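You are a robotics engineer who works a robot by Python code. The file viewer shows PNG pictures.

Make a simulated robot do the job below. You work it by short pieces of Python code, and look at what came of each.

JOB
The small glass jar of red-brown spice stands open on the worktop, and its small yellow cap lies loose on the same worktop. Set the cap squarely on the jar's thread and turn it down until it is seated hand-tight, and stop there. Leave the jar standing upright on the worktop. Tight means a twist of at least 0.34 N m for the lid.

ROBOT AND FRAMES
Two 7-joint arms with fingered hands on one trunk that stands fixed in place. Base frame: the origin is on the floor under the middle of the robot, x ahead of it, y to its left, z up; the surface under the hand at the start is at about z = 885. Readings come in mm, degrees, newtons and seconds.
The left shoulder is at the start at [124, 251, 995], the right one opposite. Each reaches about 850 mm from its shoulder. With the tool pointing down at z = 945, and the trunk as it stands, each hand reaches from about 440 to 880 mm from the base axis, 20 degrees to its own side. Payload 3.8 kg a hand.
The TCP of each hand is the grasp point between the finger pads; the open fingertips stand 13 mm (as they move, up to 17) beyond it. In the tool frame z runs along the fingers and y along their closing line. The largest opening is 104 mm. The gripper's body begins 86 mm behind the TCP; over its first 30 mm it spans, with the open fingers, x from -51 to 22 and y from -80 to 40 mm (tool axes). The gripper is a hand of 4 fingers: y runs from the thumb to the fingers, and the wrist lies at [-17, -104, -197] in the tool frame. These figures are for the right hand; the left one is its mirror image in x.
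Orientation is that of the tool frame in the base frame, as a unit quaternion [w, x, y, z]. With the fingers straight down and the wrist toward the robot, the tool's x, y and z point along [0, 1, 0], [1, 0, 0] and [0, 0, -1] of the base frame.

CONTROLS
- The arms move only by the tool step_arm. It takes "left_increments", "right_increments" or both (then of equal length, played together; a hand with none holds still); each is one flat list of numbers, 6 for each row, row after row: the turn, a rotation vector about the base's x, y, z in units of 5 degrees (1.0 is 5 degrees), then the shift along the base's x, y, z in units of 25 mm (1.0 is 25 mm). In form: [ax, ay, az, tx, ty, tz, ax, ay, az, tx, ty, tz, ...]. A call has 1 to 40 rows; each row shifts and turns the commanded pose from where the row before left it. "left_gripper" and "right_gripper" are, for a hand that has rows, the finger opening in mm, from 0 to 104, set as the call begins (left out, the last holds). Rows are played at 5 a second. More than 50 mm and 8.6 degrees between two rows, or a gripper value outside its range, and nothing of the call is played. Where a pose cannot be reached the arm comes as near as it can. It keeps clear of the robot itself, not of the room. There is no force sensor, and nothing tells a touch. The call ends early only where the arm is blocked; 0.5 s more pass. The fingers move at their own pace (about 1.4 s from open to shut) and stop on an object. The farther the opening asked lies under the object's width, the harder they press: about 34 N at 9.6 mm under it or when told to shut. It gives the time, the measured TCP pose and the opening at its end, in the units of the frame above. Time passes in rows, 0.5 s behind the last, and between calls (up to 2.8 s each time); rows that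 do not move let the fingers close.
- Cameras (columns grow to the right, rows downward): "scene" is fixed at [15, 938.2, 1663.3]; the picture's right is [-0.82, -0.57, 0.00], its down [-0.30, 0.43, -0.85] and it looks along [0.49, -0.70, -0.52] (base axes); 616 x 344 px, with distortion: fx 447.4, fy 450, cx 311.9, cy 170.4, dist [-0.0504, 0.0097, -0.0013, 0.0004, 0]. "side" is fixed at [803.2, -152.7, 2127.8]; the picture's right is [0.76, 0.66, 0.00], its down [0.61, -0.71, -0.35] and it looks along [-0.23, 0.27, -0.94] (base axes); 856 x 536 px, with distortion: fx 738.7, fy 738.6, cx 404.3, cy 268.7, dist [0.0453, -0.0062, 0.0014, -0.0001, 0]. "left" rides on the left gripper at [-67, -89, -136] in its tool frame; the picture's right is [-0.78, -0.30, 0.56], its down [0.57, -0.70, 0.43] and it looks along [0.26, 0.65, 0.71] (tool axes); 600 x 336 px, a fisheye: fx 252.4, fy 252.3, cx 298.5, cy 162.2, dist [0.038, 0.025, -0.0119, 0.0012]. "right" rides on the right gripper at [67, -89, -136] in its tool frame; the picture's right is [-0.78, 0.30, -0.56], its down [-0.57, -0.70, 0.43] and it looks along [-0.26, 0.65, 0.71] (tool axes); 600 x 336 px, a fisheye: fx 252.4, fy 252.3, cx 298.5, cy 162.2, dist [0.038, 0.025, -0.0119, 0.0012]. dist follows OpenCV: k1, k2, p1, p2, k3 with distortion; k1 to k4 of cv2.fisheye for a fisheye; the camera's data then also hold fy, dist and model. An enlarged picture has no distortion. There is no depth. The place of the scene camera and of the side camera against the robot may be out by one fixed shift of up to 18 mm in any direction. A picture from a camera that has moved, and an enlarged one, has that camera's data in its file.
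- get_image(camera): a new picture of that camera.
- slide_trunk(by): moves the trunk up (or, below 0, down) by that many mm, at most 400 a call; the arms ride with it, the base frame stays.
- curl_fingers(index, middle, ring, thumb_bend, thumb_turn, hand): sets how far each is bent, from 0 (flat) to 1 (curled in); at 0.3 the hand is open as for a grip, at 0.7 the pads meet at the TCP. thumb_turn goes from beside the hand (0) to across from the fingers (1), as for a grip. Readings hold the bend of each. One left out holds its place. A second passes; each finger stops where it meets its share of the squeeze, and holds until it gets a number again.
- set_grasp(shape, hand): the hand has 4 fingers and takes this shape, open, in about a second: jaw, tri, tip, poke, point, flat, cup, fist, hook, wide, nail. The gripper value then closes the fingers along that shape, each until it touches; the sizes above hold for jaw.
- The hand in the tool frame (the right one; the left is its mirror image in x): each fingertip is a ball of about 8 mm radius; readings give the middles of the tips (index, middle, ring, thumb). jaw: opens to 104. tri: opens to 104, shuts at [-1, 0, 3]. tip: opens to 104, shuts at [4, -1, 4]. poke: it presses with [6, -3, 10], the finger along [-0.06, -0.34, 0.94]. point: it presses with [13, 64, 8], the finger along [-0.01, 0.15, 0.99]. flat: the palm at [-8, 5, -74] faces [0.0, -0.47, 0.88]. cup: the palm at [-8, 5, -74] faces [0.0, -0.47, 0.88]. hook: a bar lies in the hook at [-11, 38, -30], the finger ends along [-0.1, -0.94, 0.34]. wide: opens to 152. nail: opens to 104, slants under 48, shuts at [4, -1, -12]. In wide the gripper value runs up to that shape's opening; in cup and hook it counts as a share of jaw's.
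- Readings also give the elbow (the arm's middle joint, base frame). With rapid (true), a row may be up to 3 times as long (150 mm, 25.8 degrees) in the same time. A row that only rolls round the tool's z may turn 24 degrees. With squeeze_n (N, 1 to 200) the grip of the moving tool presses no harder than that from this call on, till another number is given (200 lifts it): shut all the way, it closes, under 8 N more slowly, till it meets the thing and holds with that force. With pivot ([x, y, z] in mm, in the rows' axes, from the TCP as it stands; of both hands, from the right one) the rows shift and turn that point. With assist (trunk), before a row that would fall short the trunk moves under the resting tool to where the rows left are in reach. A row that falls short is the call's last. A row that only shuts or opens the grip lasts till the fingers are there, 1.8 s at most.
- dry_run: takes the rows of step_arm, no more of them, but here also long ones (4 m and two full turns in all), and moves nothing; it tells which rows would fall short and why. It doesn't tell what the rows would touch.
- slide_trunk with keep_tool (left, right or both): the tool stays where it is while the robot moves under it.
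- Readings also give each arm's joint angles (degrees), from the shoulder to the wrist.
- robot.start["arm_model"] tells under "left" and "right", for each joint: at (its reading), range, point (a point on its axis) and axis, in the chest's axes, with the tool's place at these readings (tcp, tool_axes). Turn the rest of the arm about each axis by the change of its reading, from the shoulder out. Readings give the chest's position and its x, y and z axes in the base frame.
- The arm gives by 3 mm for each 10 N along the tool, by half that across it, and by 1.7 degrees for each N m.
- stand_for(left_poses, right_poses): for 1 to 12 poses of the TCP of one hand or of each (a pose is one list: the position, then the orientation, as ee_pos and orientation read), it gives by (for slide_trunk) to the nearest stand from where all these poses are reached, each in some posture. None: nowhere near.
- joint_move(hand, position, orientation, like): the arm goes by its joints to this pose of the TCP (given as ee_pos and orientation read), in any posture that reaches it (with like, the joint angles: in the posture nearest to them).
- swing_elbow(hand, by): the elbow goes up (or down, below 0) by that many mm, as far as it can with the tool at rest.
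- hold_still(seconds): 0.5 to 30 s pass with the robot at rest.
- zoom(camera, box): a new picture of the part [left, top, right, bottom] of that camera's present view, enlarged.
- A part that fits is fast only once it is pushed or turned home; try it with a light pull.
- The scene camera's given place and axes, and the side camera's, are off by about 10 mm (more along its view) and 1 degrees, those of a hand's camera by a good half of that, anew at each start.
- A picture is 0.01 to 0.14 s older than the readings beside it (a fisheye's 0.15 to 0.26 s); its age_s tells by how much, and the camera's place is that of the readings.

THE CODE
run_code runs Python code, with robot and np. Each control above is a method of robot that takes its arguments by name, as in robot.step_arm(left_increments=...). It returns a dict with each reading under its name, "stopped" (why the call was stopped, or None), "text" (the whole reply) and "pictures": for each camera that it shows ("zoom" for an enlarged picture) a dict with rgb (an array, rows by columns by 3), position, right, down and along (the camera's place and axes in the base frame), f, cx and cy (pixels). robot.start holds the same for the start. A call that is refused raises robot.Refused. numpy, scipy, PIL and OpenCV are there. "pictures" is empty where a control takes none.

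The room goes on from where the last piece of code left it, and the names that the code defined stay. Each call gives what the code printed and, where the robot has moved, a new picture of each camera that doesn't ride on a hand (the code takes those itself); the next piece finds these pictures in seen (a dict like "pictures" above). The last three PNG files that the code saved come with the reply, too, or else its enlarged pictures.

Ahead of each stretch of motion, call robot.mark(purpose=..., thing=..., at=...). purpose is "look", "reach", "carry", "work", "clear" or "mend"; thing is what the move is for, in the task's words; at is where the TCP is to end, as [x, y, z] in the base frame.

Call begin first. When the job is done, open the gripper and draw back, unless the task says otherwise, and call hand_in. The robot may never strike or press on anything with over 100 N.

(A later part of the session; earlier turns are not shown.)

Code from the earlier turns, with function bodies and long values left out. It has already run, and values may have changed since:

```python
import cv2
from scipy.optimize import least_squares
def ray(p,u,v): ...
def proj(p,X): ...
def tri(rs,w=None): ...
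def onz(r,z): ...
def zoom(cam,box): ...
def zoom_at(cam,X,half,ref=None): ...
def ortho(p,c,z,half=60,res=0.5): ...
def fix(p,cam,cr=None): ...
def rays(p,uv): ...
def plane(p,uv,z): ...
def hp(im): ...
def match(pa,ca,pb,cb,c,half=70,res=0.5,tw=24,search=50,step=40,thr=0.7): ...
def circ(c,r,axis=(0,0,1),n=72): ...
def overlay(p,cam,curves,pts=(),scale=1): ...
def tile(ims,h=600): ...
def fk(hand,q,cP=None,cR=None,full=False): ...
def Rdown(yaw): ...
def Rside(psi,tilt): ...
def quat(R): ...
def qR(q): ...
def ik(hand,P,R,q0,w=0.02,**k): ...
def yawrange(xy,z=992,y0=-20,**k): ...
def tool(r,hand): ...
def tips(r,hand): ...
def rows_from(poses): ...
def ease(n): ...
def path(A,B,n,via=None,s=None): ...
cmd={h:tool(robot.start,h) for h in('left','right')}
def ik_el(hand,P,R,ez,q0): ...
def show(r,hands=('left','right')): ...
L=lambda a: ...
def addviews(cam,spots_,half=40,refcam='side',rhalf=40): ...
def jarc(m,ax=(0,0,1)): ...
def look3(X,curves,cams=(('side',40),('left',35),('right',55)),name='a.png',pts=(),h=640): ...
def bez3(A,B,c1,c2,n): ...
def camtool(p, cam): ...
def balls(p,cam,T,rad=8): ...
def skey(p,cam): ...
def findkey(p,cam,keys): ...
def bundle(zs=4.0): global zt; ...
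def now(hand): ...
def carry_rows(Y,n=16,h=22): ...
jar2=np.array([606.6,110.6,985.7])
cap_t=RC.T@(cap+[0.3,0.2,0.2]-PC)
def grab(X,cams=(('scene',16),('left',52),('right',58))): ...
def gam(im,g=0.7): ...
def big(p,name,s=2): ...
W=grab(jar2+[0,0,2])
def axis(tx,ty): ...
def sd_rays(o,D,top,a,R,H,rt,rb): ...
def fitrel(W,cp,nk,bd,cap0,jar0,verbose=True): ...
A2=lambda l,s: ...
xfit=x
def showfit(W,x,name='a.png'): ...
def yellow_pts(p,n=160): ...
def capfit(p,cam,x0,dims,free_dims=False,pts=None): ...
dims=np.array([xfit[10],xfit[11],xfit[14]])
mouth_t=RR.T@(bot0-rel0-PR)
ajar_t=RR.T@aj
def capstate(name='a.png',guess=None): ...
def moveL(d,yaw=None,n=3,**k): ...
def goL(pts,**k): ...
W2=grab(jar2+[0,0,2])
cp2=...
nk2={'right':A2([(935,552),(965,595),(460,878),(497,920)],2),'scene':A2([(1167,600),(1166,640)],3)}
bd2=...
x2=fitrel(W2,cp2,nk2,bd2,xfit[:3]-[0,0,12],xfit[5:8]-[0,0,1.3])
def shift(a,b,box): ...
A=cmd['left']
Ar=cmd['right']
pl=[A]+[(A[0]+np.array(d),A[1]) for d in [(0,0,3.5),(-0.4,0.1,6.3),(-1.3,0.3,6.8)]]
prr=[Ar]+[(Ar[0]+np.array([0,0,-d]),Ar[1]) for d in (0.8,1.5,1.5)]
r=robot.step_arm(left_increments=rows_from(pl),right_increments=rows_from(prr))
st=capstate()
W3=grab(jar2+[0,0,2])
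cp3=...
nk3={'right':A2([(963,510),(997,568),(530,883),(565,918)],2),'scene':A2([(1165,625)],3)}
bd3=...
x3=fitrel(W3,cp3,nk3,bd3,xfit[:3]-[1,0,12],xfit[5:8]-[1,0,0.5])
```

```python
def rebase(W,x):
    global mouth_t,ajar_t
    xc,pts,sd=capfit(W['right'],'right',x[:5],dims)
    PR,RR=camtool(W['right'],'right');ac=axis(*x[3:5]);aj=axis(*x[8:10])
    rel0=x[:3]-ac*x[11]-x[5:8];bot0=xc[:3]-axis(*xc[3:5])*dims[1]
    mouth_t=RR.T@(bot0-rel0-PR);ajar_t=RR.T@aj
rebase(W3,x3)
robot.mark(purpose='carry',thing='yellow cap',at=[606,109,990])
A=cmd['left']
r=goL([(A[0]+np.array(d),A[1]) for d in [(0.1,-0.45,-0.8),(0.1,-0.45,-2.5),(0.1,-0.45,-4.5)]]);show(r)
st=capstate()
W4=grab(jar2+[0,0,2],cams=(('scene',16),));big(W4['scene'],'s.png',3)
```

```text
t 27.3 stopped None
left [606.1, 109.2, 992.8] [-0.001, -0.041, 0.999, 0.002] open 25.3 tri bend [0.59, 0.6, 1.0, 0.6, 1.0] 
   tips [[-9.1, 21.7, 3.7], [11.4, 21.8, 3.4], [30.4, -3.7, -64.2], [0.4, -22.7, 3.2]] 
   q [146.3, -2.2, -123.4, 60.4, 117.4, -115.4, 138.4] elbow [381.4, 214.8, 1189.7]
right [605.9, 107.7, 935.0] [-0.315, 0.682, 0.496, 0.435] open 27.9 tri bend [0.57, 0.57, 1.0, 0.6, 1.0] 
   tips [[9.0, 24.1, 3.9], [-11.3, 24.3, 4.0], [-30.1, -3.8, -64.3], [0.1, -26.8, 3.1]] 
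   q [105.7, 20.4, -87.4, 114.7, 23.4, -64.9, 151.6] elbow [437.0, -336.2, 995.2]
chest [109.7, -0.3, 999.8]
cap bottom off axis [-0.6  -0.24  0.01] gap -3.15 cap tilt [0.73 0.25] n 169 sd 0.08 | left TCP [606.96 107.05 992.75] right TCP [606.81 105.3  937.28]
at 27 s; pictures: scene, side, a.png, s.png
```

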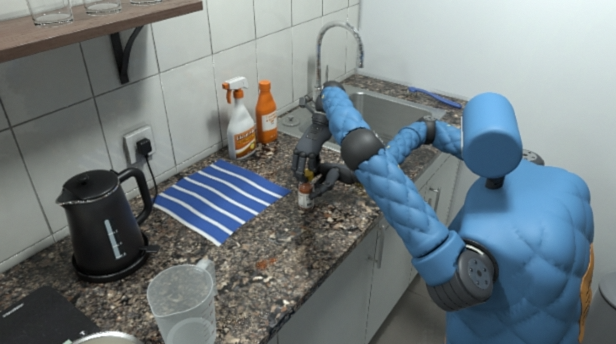

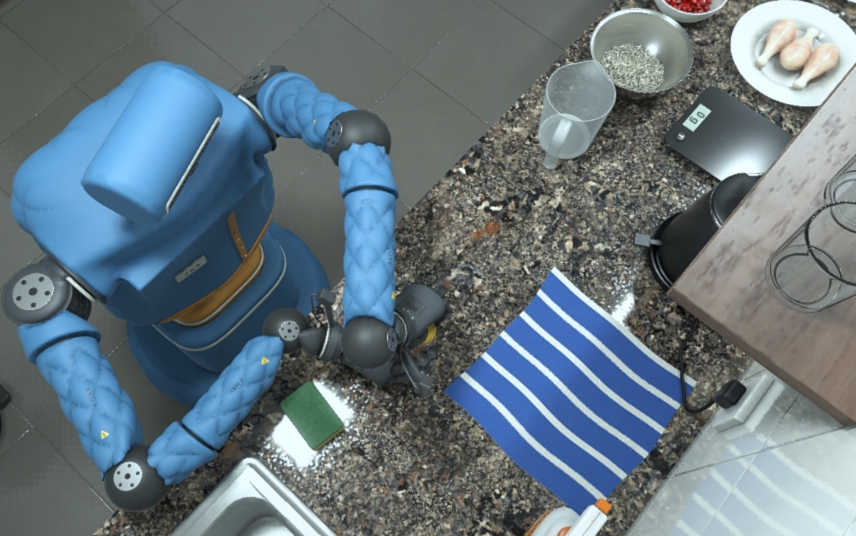

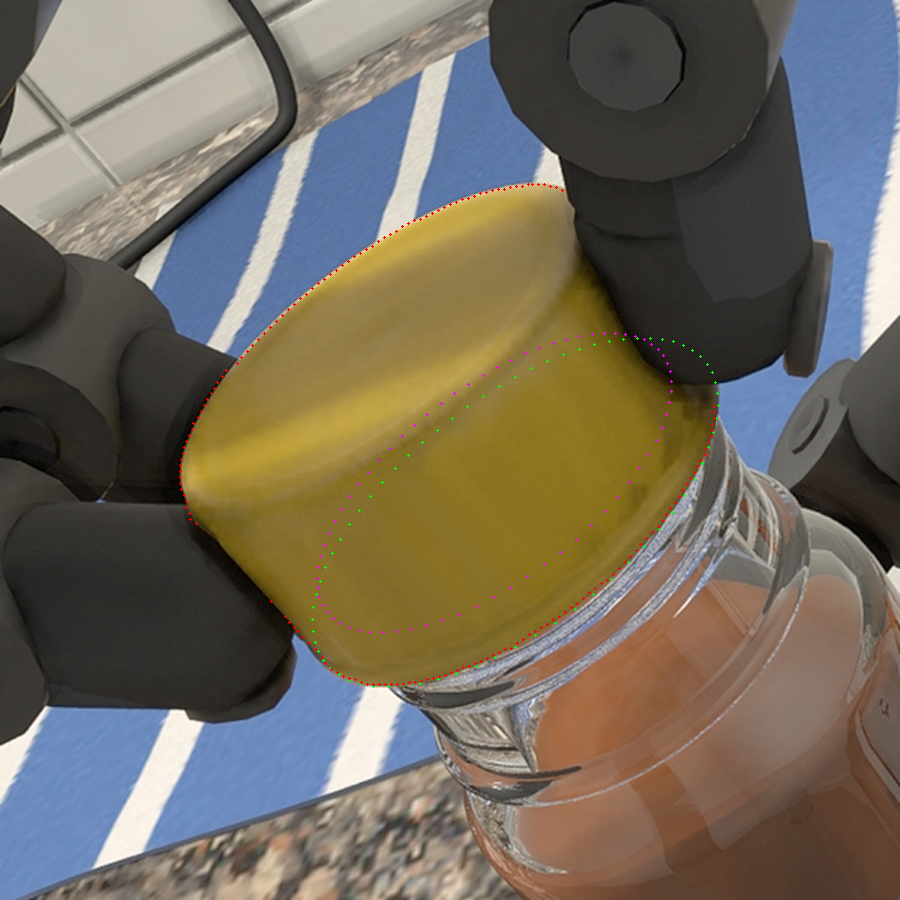

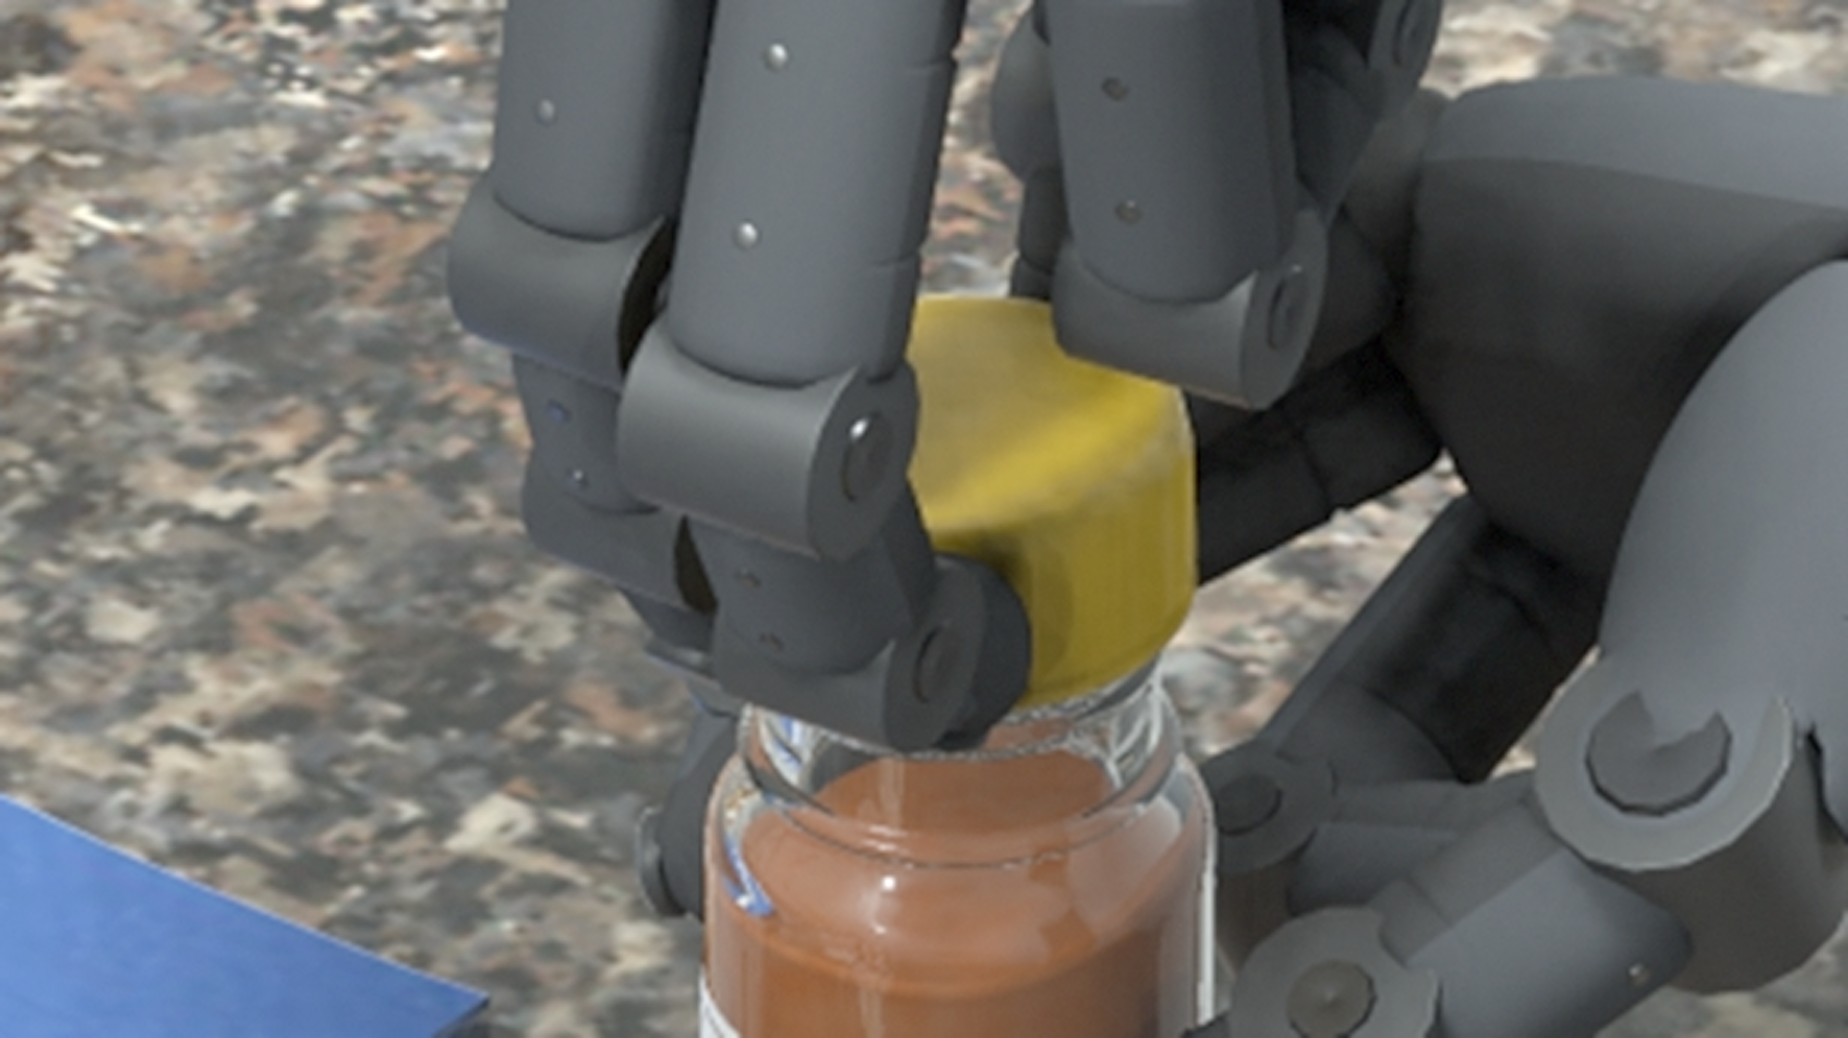

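```python
g0=st[1];A=cmd['left']
r=goL([(A[0]+np.array(d),A[1]) for d in [(0.2,0.1,-2),(0.3,0.1,-4.5),(0.3,0.1,-7)]]);show(r)
st=capstate();print('went',g0-st[1])
W4=grab(jar2+[0,0,2],cams=(('scene',16),));big(W4['scene'],'s.png',3)
```

```text
t 28.1 stopped None
left [607.4, 109.6, 986.6] [-0.001, -0.042, 0.999, 0.002] open 25.2 tri bend [0.59, 0.6, 1.0, 0.6, 1.0] 
   tips [[-9.1, 21.7, 3.7], [11.4, 21.8, 3.4], [30.4, -3.7, -64.2], [0.4, -22.7, 3.2]] 
   q [145.8, -2.0, -123.4, 61.2, 117.2, -114.8, 139.1] elbow [381.7, 214.5, 1186.5]
right [605.9, 107.8, 935.0] [-0.315, 0.683, 0.496, 0.435] open 27.9 tri bend [0.57, 0.57, 1.0, 0.6, 1.0] 
   tips [[9.0, 24.1, 3.9], [-11.3, 24.3, 4.0], [-30.1, -3.8, -64.3], [0.1, -26.8, 3.1]] 
   q [105.7, 20.4, -87.4, 114.7, 23.4, -64.9, 151.6] elbow [437.0, -336.2, 995.2]
chest [109.6, -0.3, 999.8]
cap bottom off axis [-0.   -0.39  0.  ] gap -10.50 cap tilt [ 0.23 -0.04] n 170 sd 0.08 | left TCP [606.11 105.97 987.03] right TCP [606.64 105.39 937.21]
went 7.3503847656374734
at 28 s; pictures: scene, side, a.png, s.png
```

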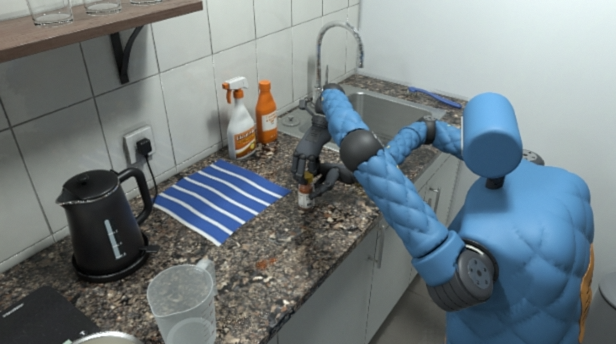

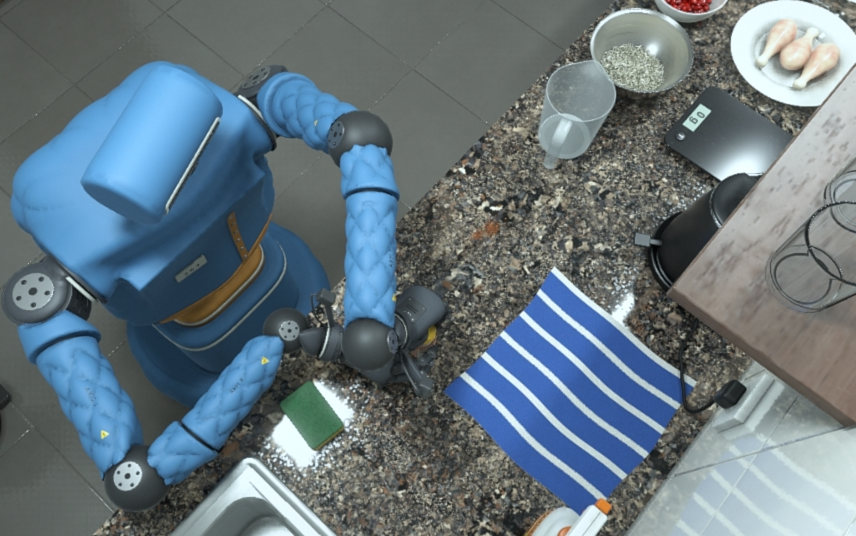

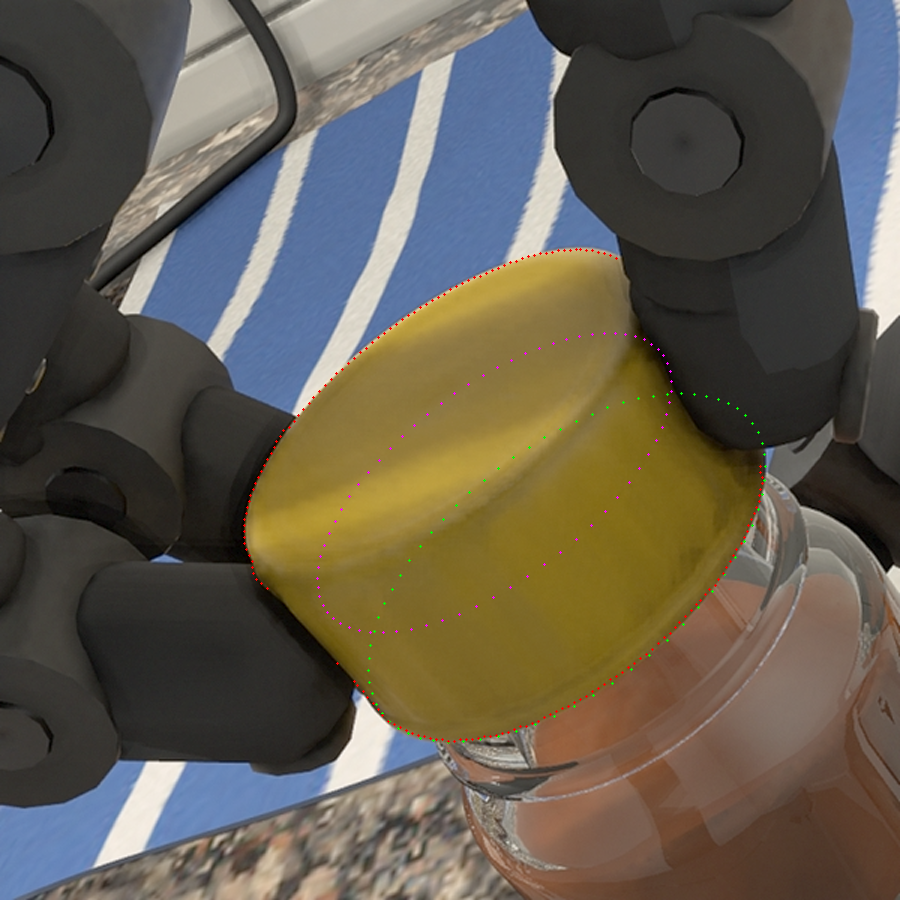

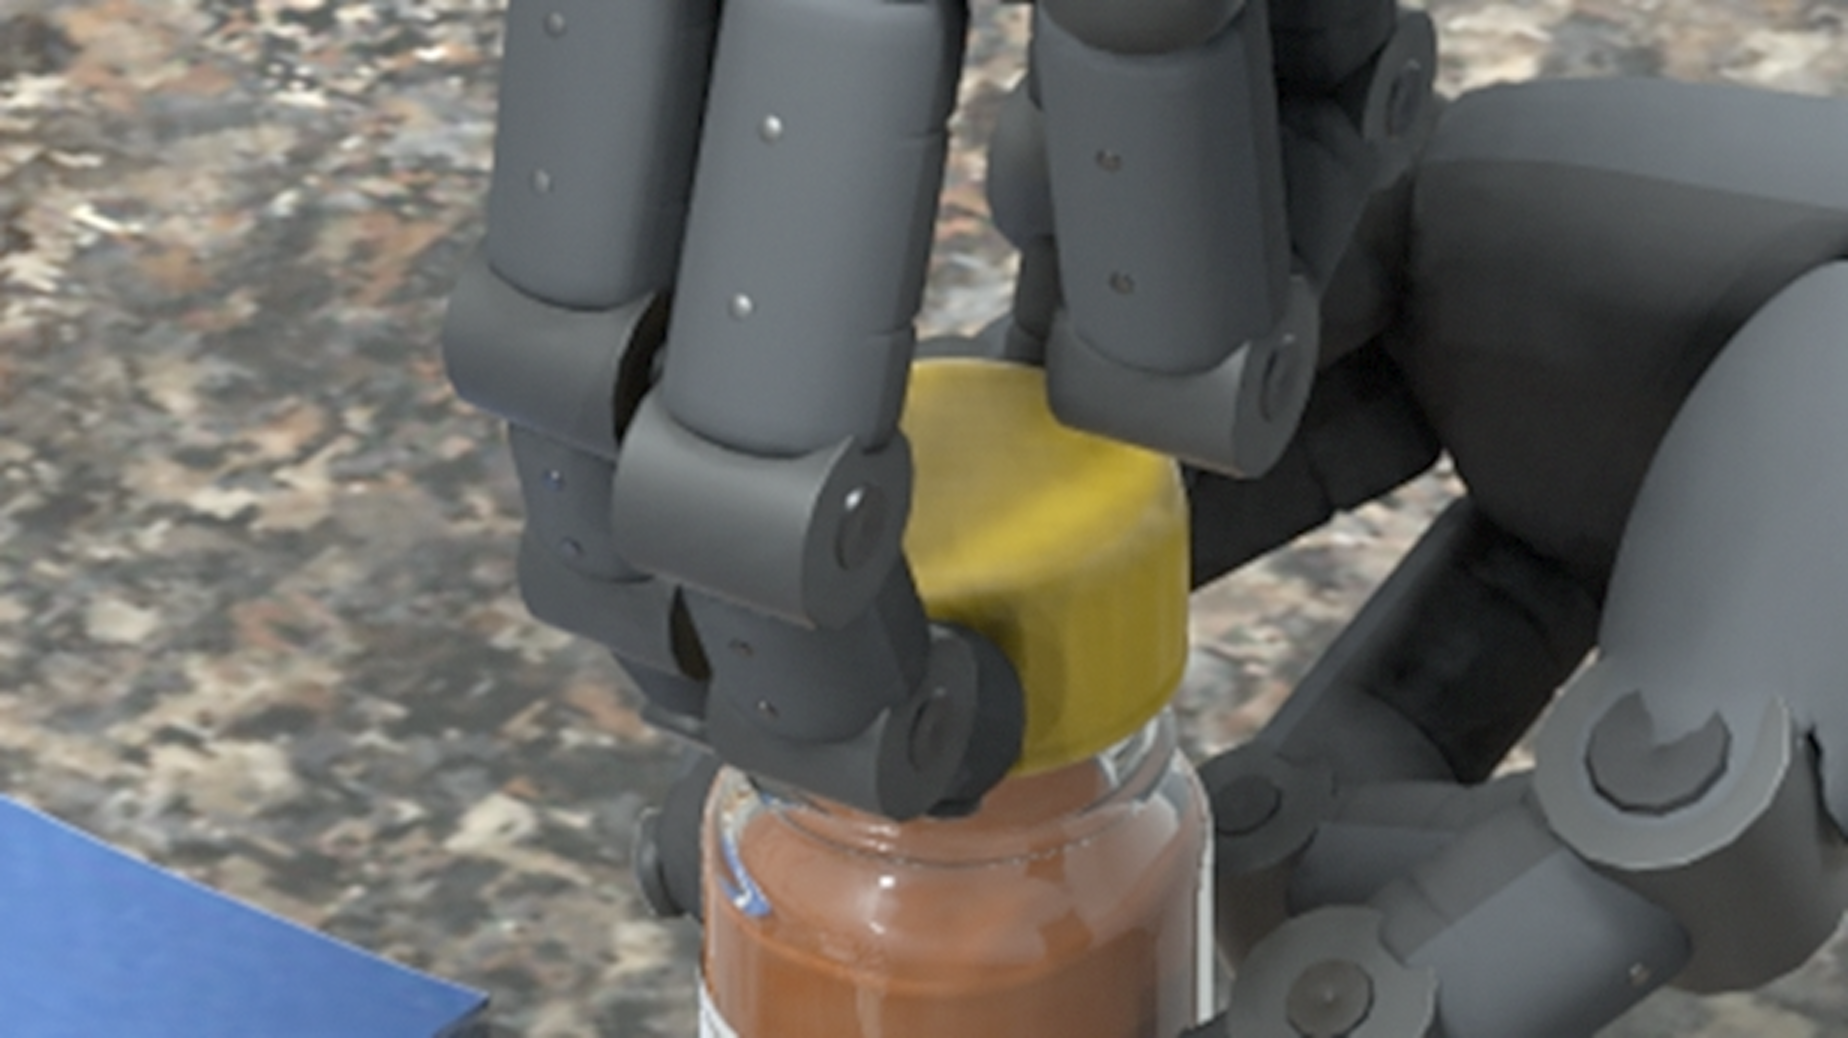

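```python
g0=st[1];A=cmd['left']
r=goL([(A[0]+np.array(d),A[1]) for d in [(0,0.2,-2.2),(0,0.3,-4.2)]]);show(r)
st=capstate();print('went',g0-st[1])
```

```text
t 29.1 stopped None
left [605.0, 108.0, 986.3] [0.0, -0.041, 0.999, 0.002] open 25.7 tri bend [0.59, 0.6, 1.0, 0.6, 1.0] 
   tips [[-9.1, 21.7, 3.7], [11.4, 21.8, 3.4], [30.4, -3.7, -64.2], [0.7, -23.5, 2.6]] 
   q [145.8, -1.8, -123.3, 61.6, 117.1, -114.6, 139.5] elbow [383.6, 217.7, 1189.0]
right [605.5, 107.7, 934.9] [-0.315, 0.683, 0.496, 0.435] open 27.8 tri bend [0.57, 0.57, 1.0, 0.6, 1.0] 
   tips [[9.0, 24.1, 3.9], [-11.3, 24.3, 4.0], [-30.1, -3.8, -64.3], [0.1, -26.8, 3.1]] 
   q [105.6, 20.4, -87.4, 114.6, 23.4, -64.8, 151.6] elbow [437.0, -336.2, 995.2]
chest [108.9, 0.0, 999.7]
cap bottom off axis [-0.19 -0.41  0.  ] gap -10.57 cap tilt [-0.07 -0.1 ] n 169 sd 0.07 | left TCP [605.92 106.93 986.66] right TCP [606.23 106.24 936.61]
went 0.06508755523643295
at 29 s; pictures: scene, side, a.png
```

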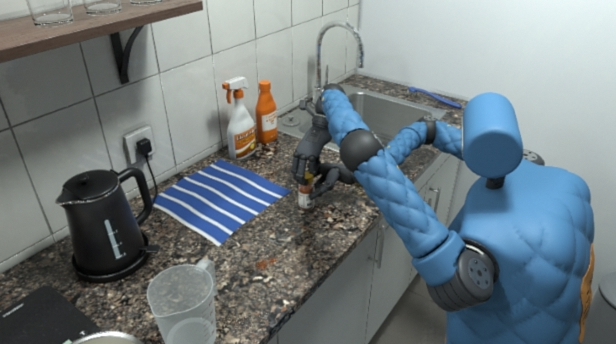

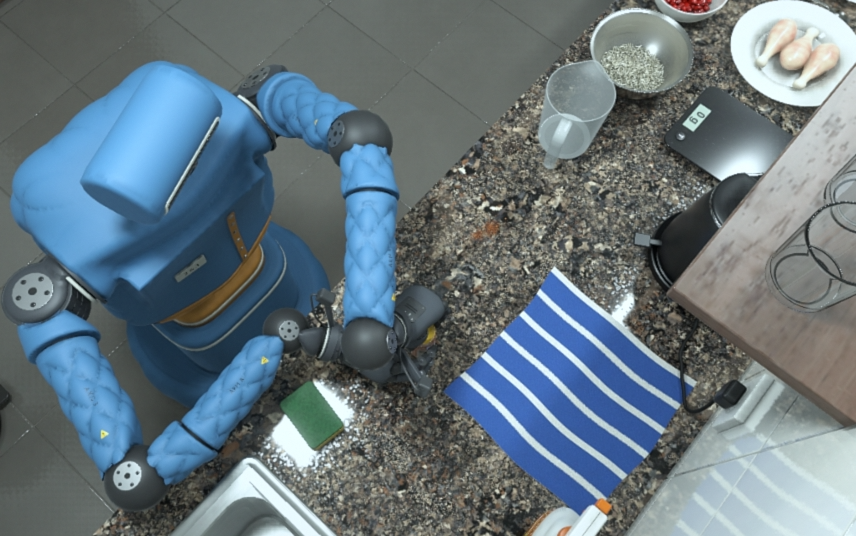

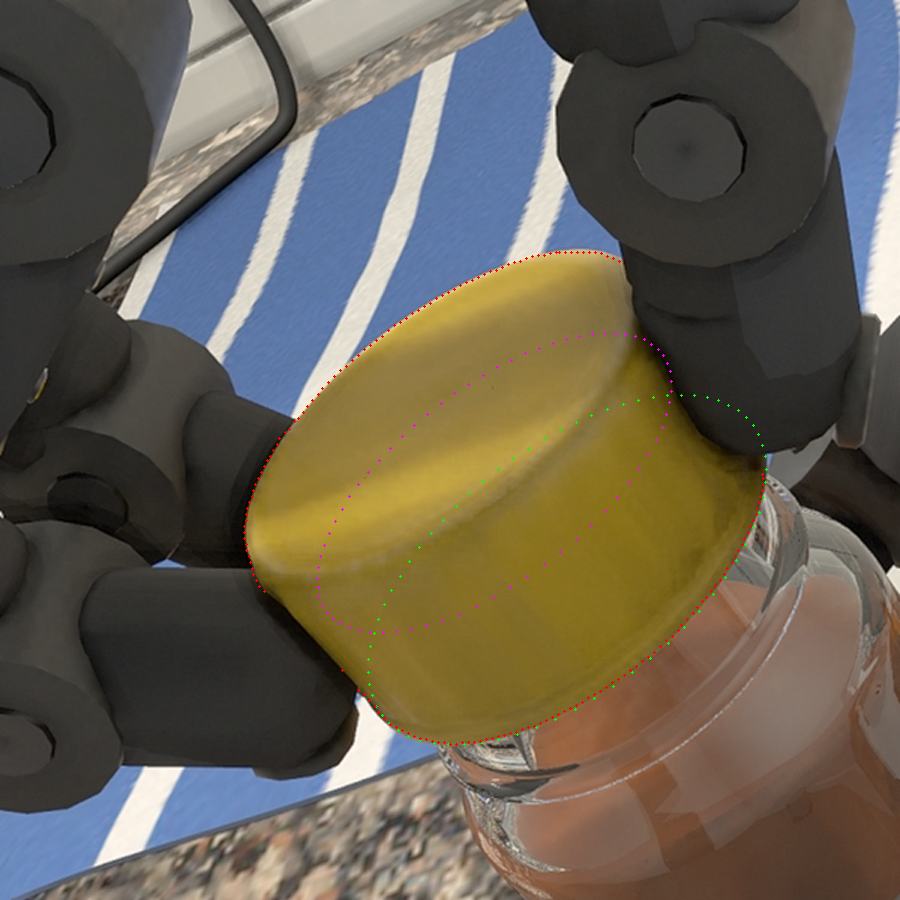

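```python
capxy_t=np.array([cap_t[0],cap_t[1],0])
yawc=95.;Cc=cmd['left'][0]+Rdown(yawc)@capxy_t
print(Cc)
def yaw_of(R): return np.degrees(np.arctan2(R[1,1],R[0,1]))
def twist(to,dz,step=12,dxy=(0,0),**k):
    global yawc,Cc
    n=max(1,int(np.ceil(abs(to-yawc)/step)));pts=[]
    for t in np.linspace(0,1,n+1)[1:]:
        R=Rdown(yawc+(to-yawc)*t);pts.append((Cc+np.array([dxy[0],dxy[1],dz])*t-R@capxy_t,R))
    r=goL(pts,**k);yawc=to;Cc=Cc+[dxy[0],dxy[1],dz]
    return r
def report(r):
    show(r);Pl,Rl=now('left');Pr,Rr_=now('right')
    print('left yaw cmd %.1f read %.2f / %.2f | right yaw %.2f / %.2f'%(yawc,yaw_of(qR(r['left_orientation'])),yaw_of(Rl),yaw_of(qR(r['right_orientation'])),yaw_of(Rr_)))
report(r)
robot.mark(purpose='work',thing='yellow cap',at=L(Cc))
try: r=twist(5,0.8)
except robot.Refused as e:
    print('refused',e);r=twist(5,0.8,step=8.4)
report(r);st=capstate()
W5=grab(jar2+[0,0,-25],cams=(('scene',26),));big(W5['scene'],'s.png',2.5)
```

```text
[607.3  109.95 980.93]
t 29.1 stopped None
left [605.0, 108.0, 986.3] [0.0, -0.041, 0.999, 0.002] open 25.7 tri bend [0.59, 0.6, 1.0, 0.6, 1.0] 
   tips [[-9.1, 21.7, 3.7], [11.4, 21.8, 3.4], [30.4, -3.7, -64.2], [0.7, -23.5, 2.6]] 
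   q [145.8, -1.8, -123.3, 61.6, 117.1, -114.6, 139.5] elbow [383.6, 217.7, 1189.0]
right [605.5, 107.7, 934.9] [-0.315, 0.683, 0.496, 0.435] open 27.8 tri bend [0.57, 0.57, 1.0, 0.6, 1.0] 
   tips [[9.0, 24.1, 3.9], [-11.3, 24.3, 4.0], [-30.1, -3.8, -64.3], [0.1, -26.8, 3.1]] 
   q [105.6, 20.4, -87.4, 114.6, 23.4, -64.8, 151.6] elbow [437.0, -336.2, 995.2]
chest [108.9, 0.0, 999.7]
left yaw cmd 95.0 read 94.70 / 94.91 | right yaw -18.07 / -17.93
t 31.0 stopped None
left [604.3, 109.8, 985.2] [0.002, 0.676, 0.737, 0.004] open 25.8 tri bend [0.59, 0.6, 1.0, 0.6, 1.0] 
   tips [[-9.1, 21.7, 3.7], [10.9, 21.8, 3.0], [30.4, -3.7, -64.2], [-1.4, -24.0, 2.9]] 
   q [149.4, 28.2, -110.1, 102.4, 90.1, -74.9, 77.3] elbow [348.4, 380.6, 1189.2]
right [605.7, 108.0, 934.9] [-0.314, 0.683, 0.495, 0.435] open 27.9 tri bend [0.57, 0.58, 1.0, 0.6, 1.0] 
   tips [[9.0, 24.1, 3.9], [-11.3, 24.3, 4.0], [-30.1, -3.8, -64.3], [0.1, -26.8, 3.1]] 
   q [105.9, 20.4, -87.3, 114.8, 23.6, -65.1, 151.6] elbow [437.2, -334.7, 990.8]
chest [110.5, -0.1, 997.4]
left yaw cmd 5.0 read 4.94 / 5.17 | right yaw -18.20 / -17.99
cap bottom off axis [-3.87 -2.21  0.07] gap -9.35 cap tilt [1.22 0.93] n 194 sd 0.09 | left TCP [603.22 109.63 984.08] right TCP [606.48 106.5  936.53]
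at 31 s; pictures: scene, side, a.png, s.png
```

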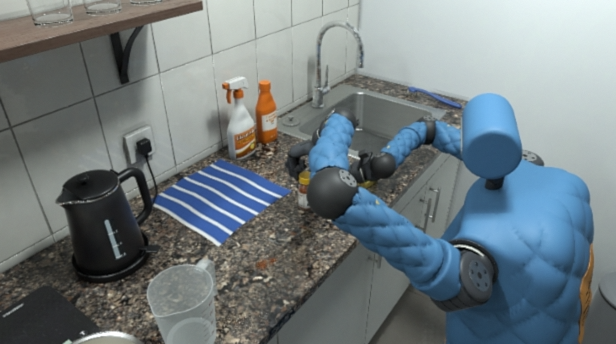

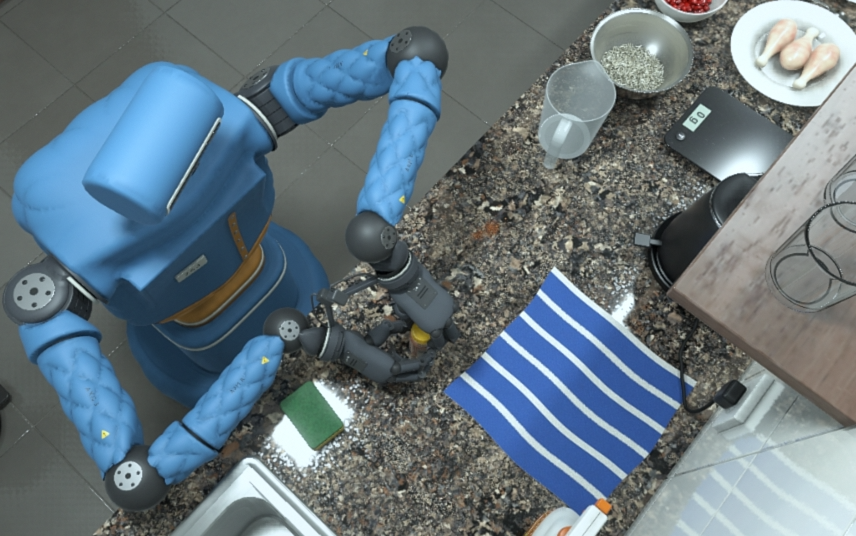

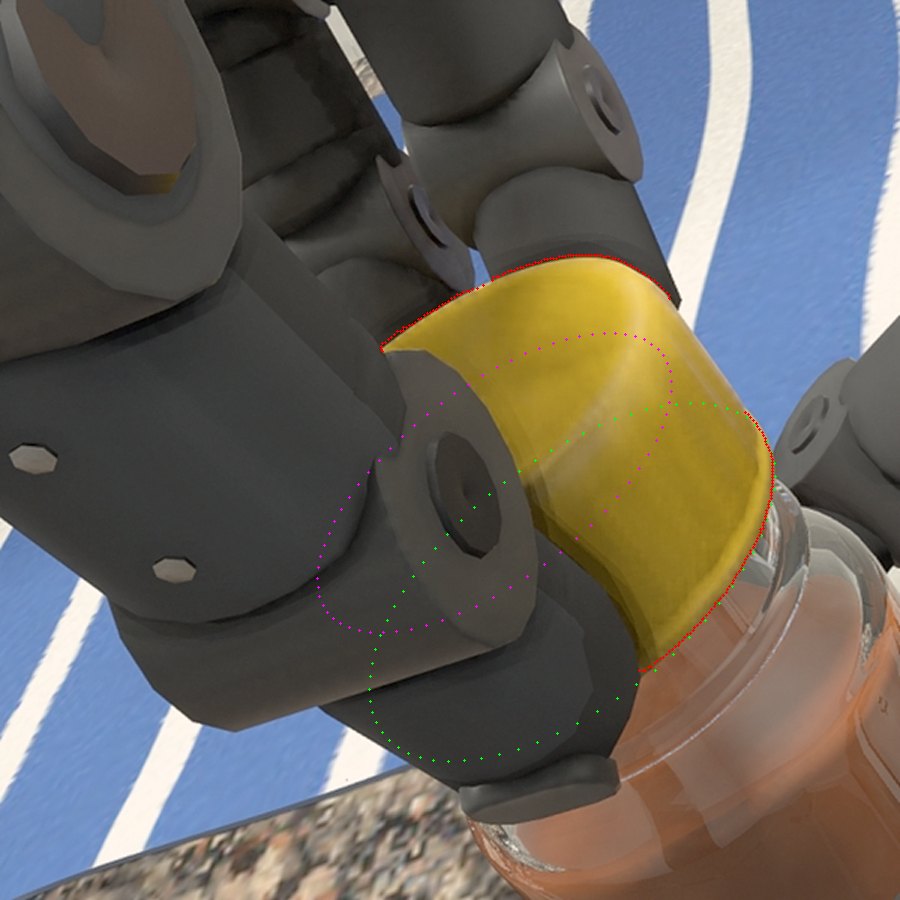

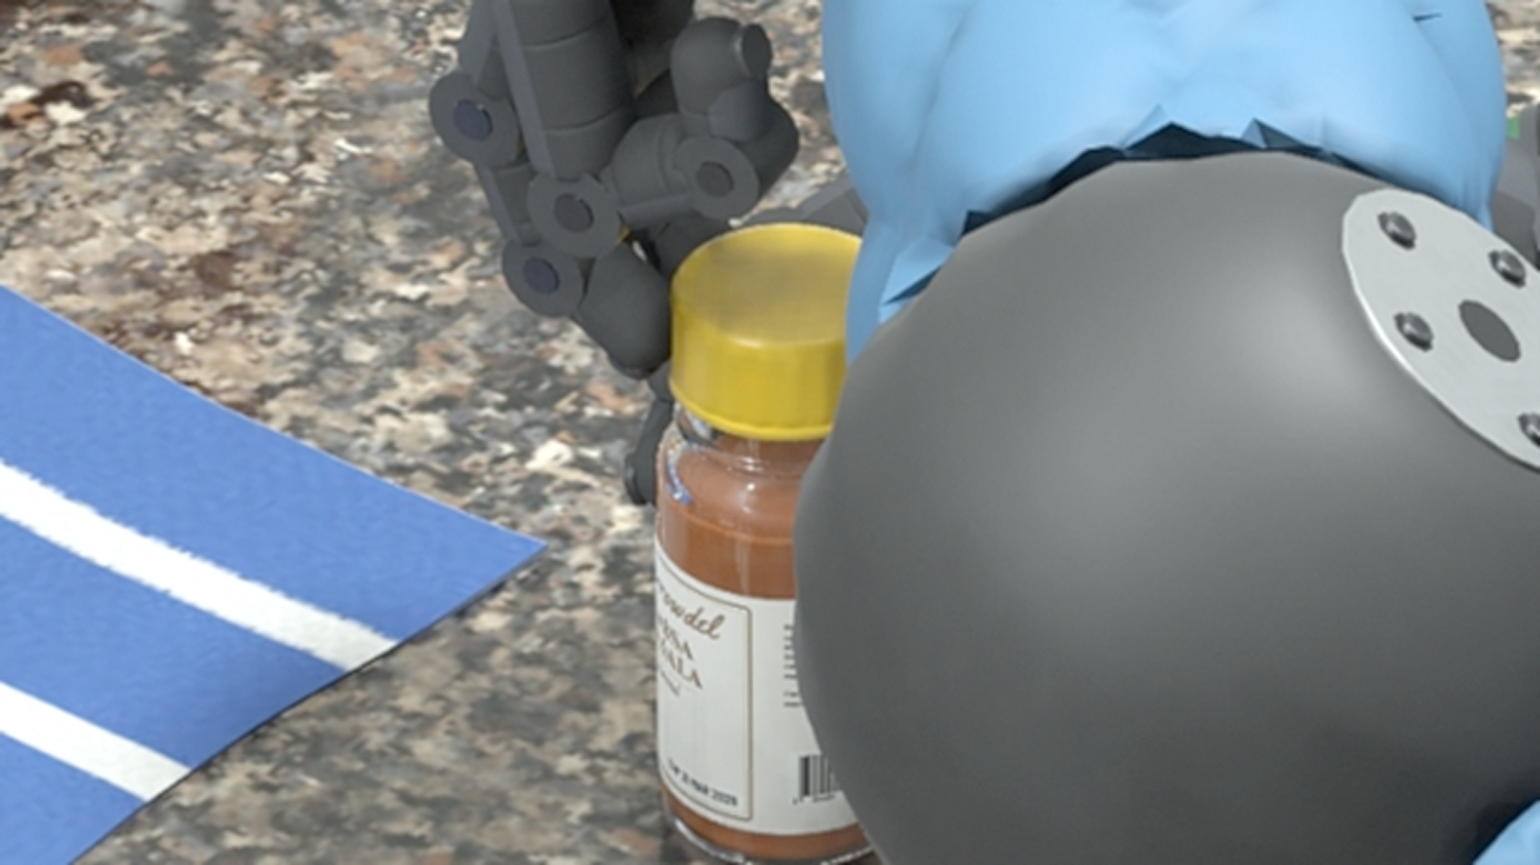

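```python
def gapfit(z):
    P,R=camtool(z,'right');mouth=P+R@mouth_t;a=R@ajar_t
    q=fix(z,'right');pts=yellow_pts(z);D=rays(q,pts);o=q['position']
    view=mouth-o;lat=np.cross(a,view);lat/=np.linalg.norm(lat)
    ac=axis(0.1,0)
    f=lambda x,D:sd_rays(o,D,mouth+[-0.1,-0.4,0]+lat*x[1]+a*x[0]+ac*dims[1],ac,dims[0],dims[1],dims[2],0.4)
    x=np.array([-12.,0]);keep=np.ones(len(D),bool)
    for sc in (1.0,0.3,0.1):
        x=least_squares(f,x,args=(D[keep],),loss='cauchy',f_scale=sc).x;keep=np.abs(f(x,D))<max(4*sc,0.35)
    return round(float(x[0]),2),round(float(x[1]),2),int(keep.sum()),round(float(f(x,D)[keep].std()),2)
def rview():
    return zoom('right',[205,112,321,228])
LOG=[]
def note(tag):
    z=rview();g=gapfit(z);LOG.append((tag,yawc,g,z));print(tag,'yaw',yawc,'gap,lat,n,sd',g);return z
print(gapfit(st[3]));z=note('q1')
r=twist(-130,-1.0);report(r);z=note('s1');big(z,'r.png',1.5)
W5=grab(jar2+[0,0,-25],cams=(('scene',26),('left',70)));big(W5['scene'],'s.png',2.5);big(W5['left'],'l.png',1.5)
```

```text
(-11.42, -0.44, 195, 0.15)
q1 yaw 5 gap,lat,n,sd (-11.43, -0.46, 195, 0.15)
t 34.0 stopped None
left [605.2, 111.5, 984.7] [0.005, 0.939, -0.344, 0.0] open 25.5 tri bend [0.59, 0.6, 1.0, 0.6, 1.0] 
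   tips [[-9.1, 21.7, 3.7], [11.5, 21.7, 2.7], [30.4, -3.7, -64.2], [-0.5, -24.5, 2.9]] 
   q [119.4, 15.4, -78.3, 47.1, 129.2, -109.9, -83.4] elbow [428.8, 309.8, 1081.9]
right [606.0, 107.5, 934.4] [-0.314, 0.683, 0.495, 0.435] open 28.2 tri bend [0.58, 0.58, 1.0, 0.6, 1.0] 
   tips [[9.0, 24.1, 3.9], [-11.3, 24.3, 4.0], [-30.1, -3.8, -64.3], [0.8, -26.4, 2.5]] 
   q [104.7, 20.3, -87.9, 114.1, 22.6, -64.3, 151.8] elbow [434.8, -335.7, 994.0]
chest [108.2, -0.1, 1005.2]
left yaw cmd -130.0 read -130.24 / -130.23 | right yaw -18.20 / -18.01
s1 yaw -130 gap,lat,n,sd (-13.24, 0.41, 142, 0.16)
at 34 s; pictures: scene, side, r.png, s.png, l.png
```

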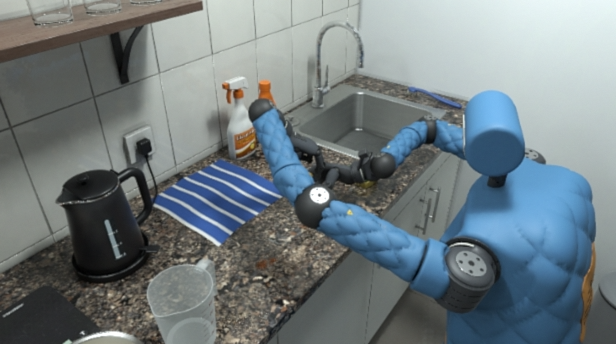

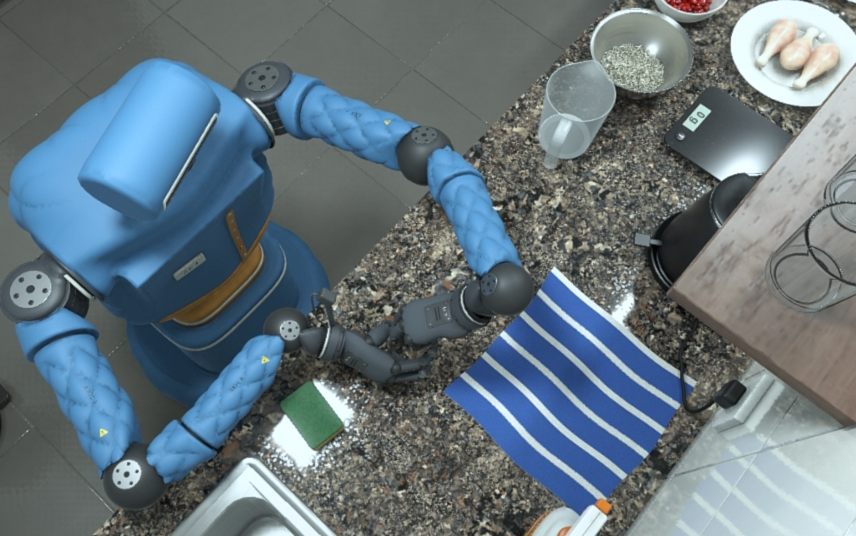

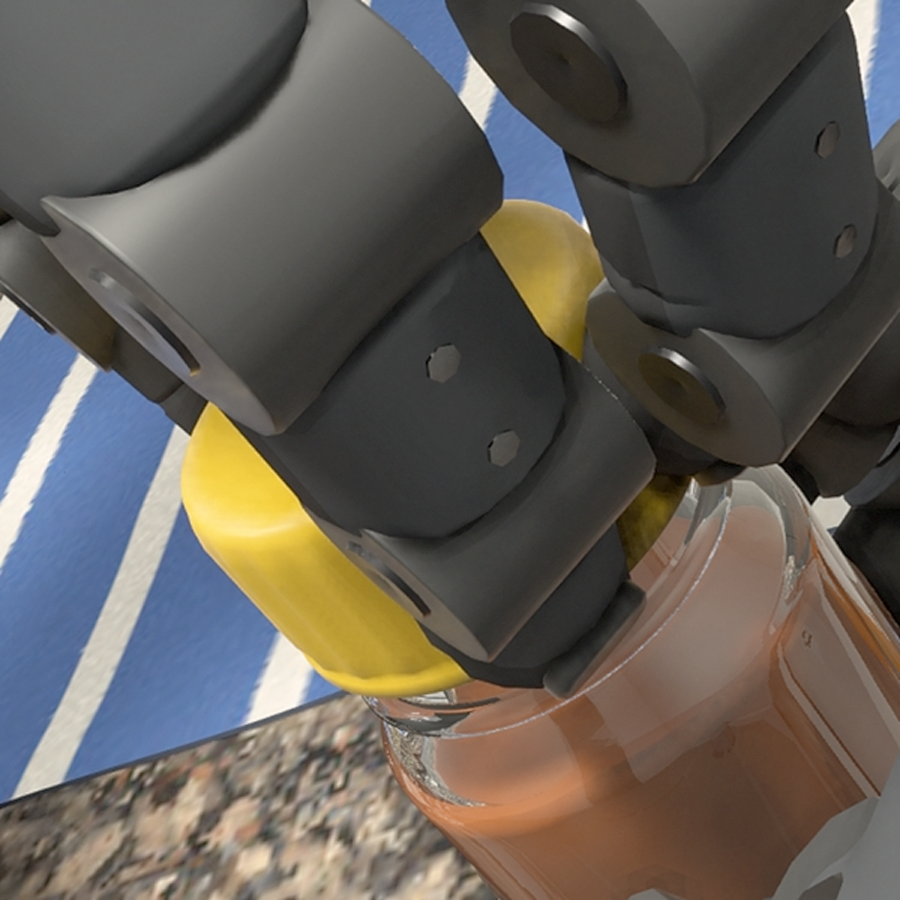

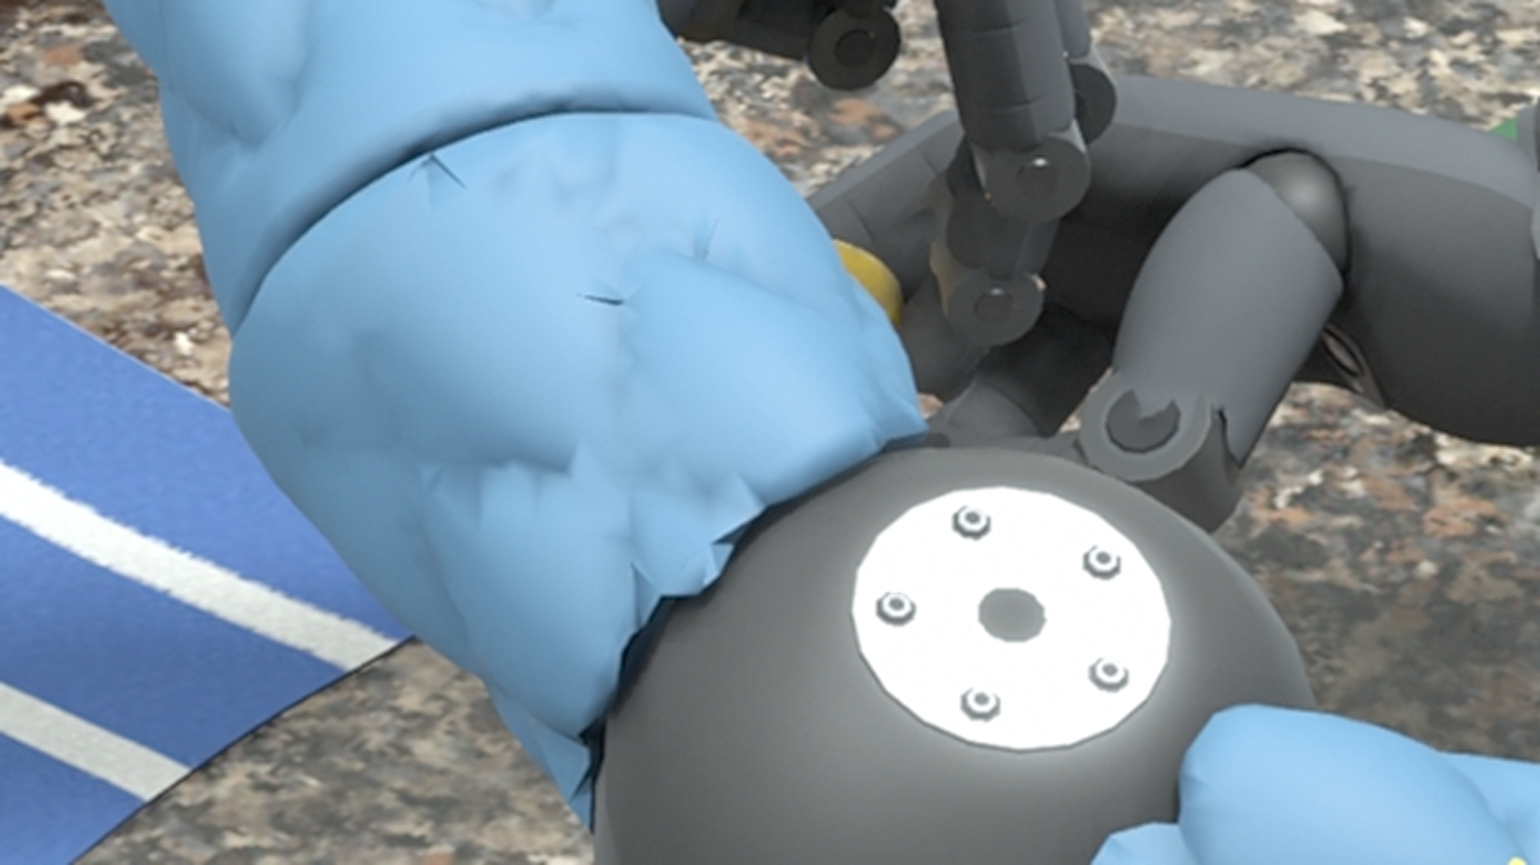

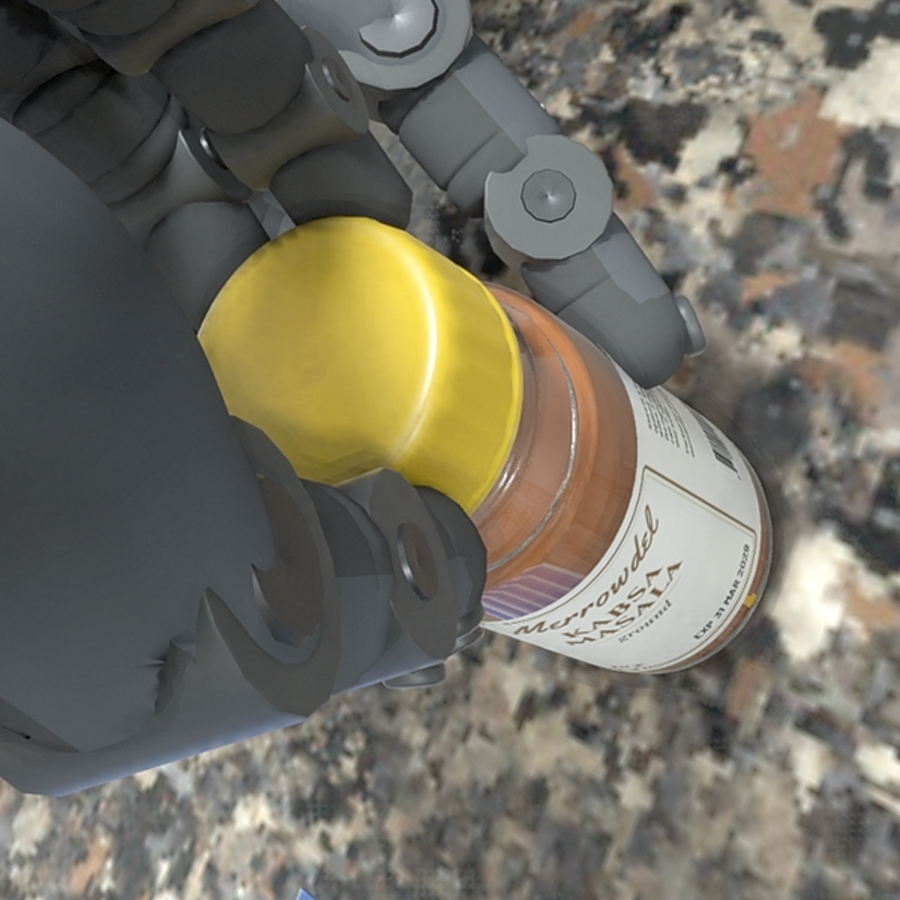

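```python
def rewind(to,dz,opening=54,step=20):
    global yawc,Cc
    pts=[(Cc+[0,0,dz*t]-Rdown(yawc)@capxy_t,Rdown(yawc)) for t in (0.6,1.0,1.0)]
    Cc=Cc+[0,0,dz]
    n=int(np.ceil(abs(to-yawc)/step*1.15))
    for t in ease(n)[1:]:
        R=Rdown(yawc+(to-yawc)*t);pts.append((Cc-R@capxy_t,R))
    d=robot.dry_run(left_increments=rows_from([cmd['left']]+pts));print(d['text'][:300])
    assert 'every row is in reach' in d['text']
    r=goL(pts,left_gripper=opening);yawc=to;return r
print(Cc)
robot.mark(purpose='reach',thing='yellow cap',at=[607,109,985.5])
r=rewind(90,985.3-Cc[2]);report(r)
z=note('open');st=capstate()
print(tips(r,'left')[[0,1,3]]-st[2][:3])
W6=grab(jar2+[0,0,-15],cams=(('scene',20),('left',60)));big(W6['scene'],'s.png',2.5);big(W6['left'],'l.png',1.5)
```

```text
[607.3  109.95 980.73]
every row is in reach
left fingertips at the last pose, as now bent (base frame): [[616.0, 131.0, 982.0], [596.0, 131.0, 983.0], [577.0, 105.0, 1050.0], [607.0, 85.0, 983.0]]
t 37.6 stopped None
left [605.8, 108.6, 986.9] [-0.002, -0.001, 1.0, -0.001] open 54.5 tri bend [0.49, 0.49, 0.95, 0.49, 1.0] 
   tips [[-9.7, 34.4, 3.9], [11.2, 34.1, 3.9], [29.6, -6.6, -53.6], [0.2, -35.8, 2.9]] 
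   q [142.8, 1.0, -117.2, 64.7, 110.7, -115.2, 138.4] elbow [389.5, 233.9, 1185.8]
right [606.0, 107.1, 934.7] [-0.316, 0.683, 0.495, 0.434] open 28.2 tri bend [0.58, 0.58, 1.0, 0.6, 1.0] 
   tips [[9.0, 24.1, 3.9], [-11.3, 24.3, 4.0], [-30.1, -3.8, -64.3], [0.1, -27.4, 3.2]] 
   q [104.6, 20.4, -87.9, 114.1, 22.7, -64.2, 151.8] elbow [432.0, -333.6, 1001.1]
chest [107.9, 0.3, 1007.3]
left yaw cmd 90.0 read 90.11 / 90.26 | right yaw -18.06 / -17.95
open yaw 90 gap,lat,n,sd (-13.5, 0.29, 144, 0.18)
cap bottom off axis [-1.06 -0.74  0.02] gap -13.12 cap tilt [-0.4  -0.15] n 191 sd 0.10 | left TCP [605.95 107.39 986.2 ] right TCP [607.28 107.78 936.95]
[[  8.55  32.37  -6.78]
 [-12.35  32.03  -6.7 ]
 [ -1.21 -37.84  -5.6 ]]
at 38 s; pictures: scene, side, a.png, s.png, l.png
```

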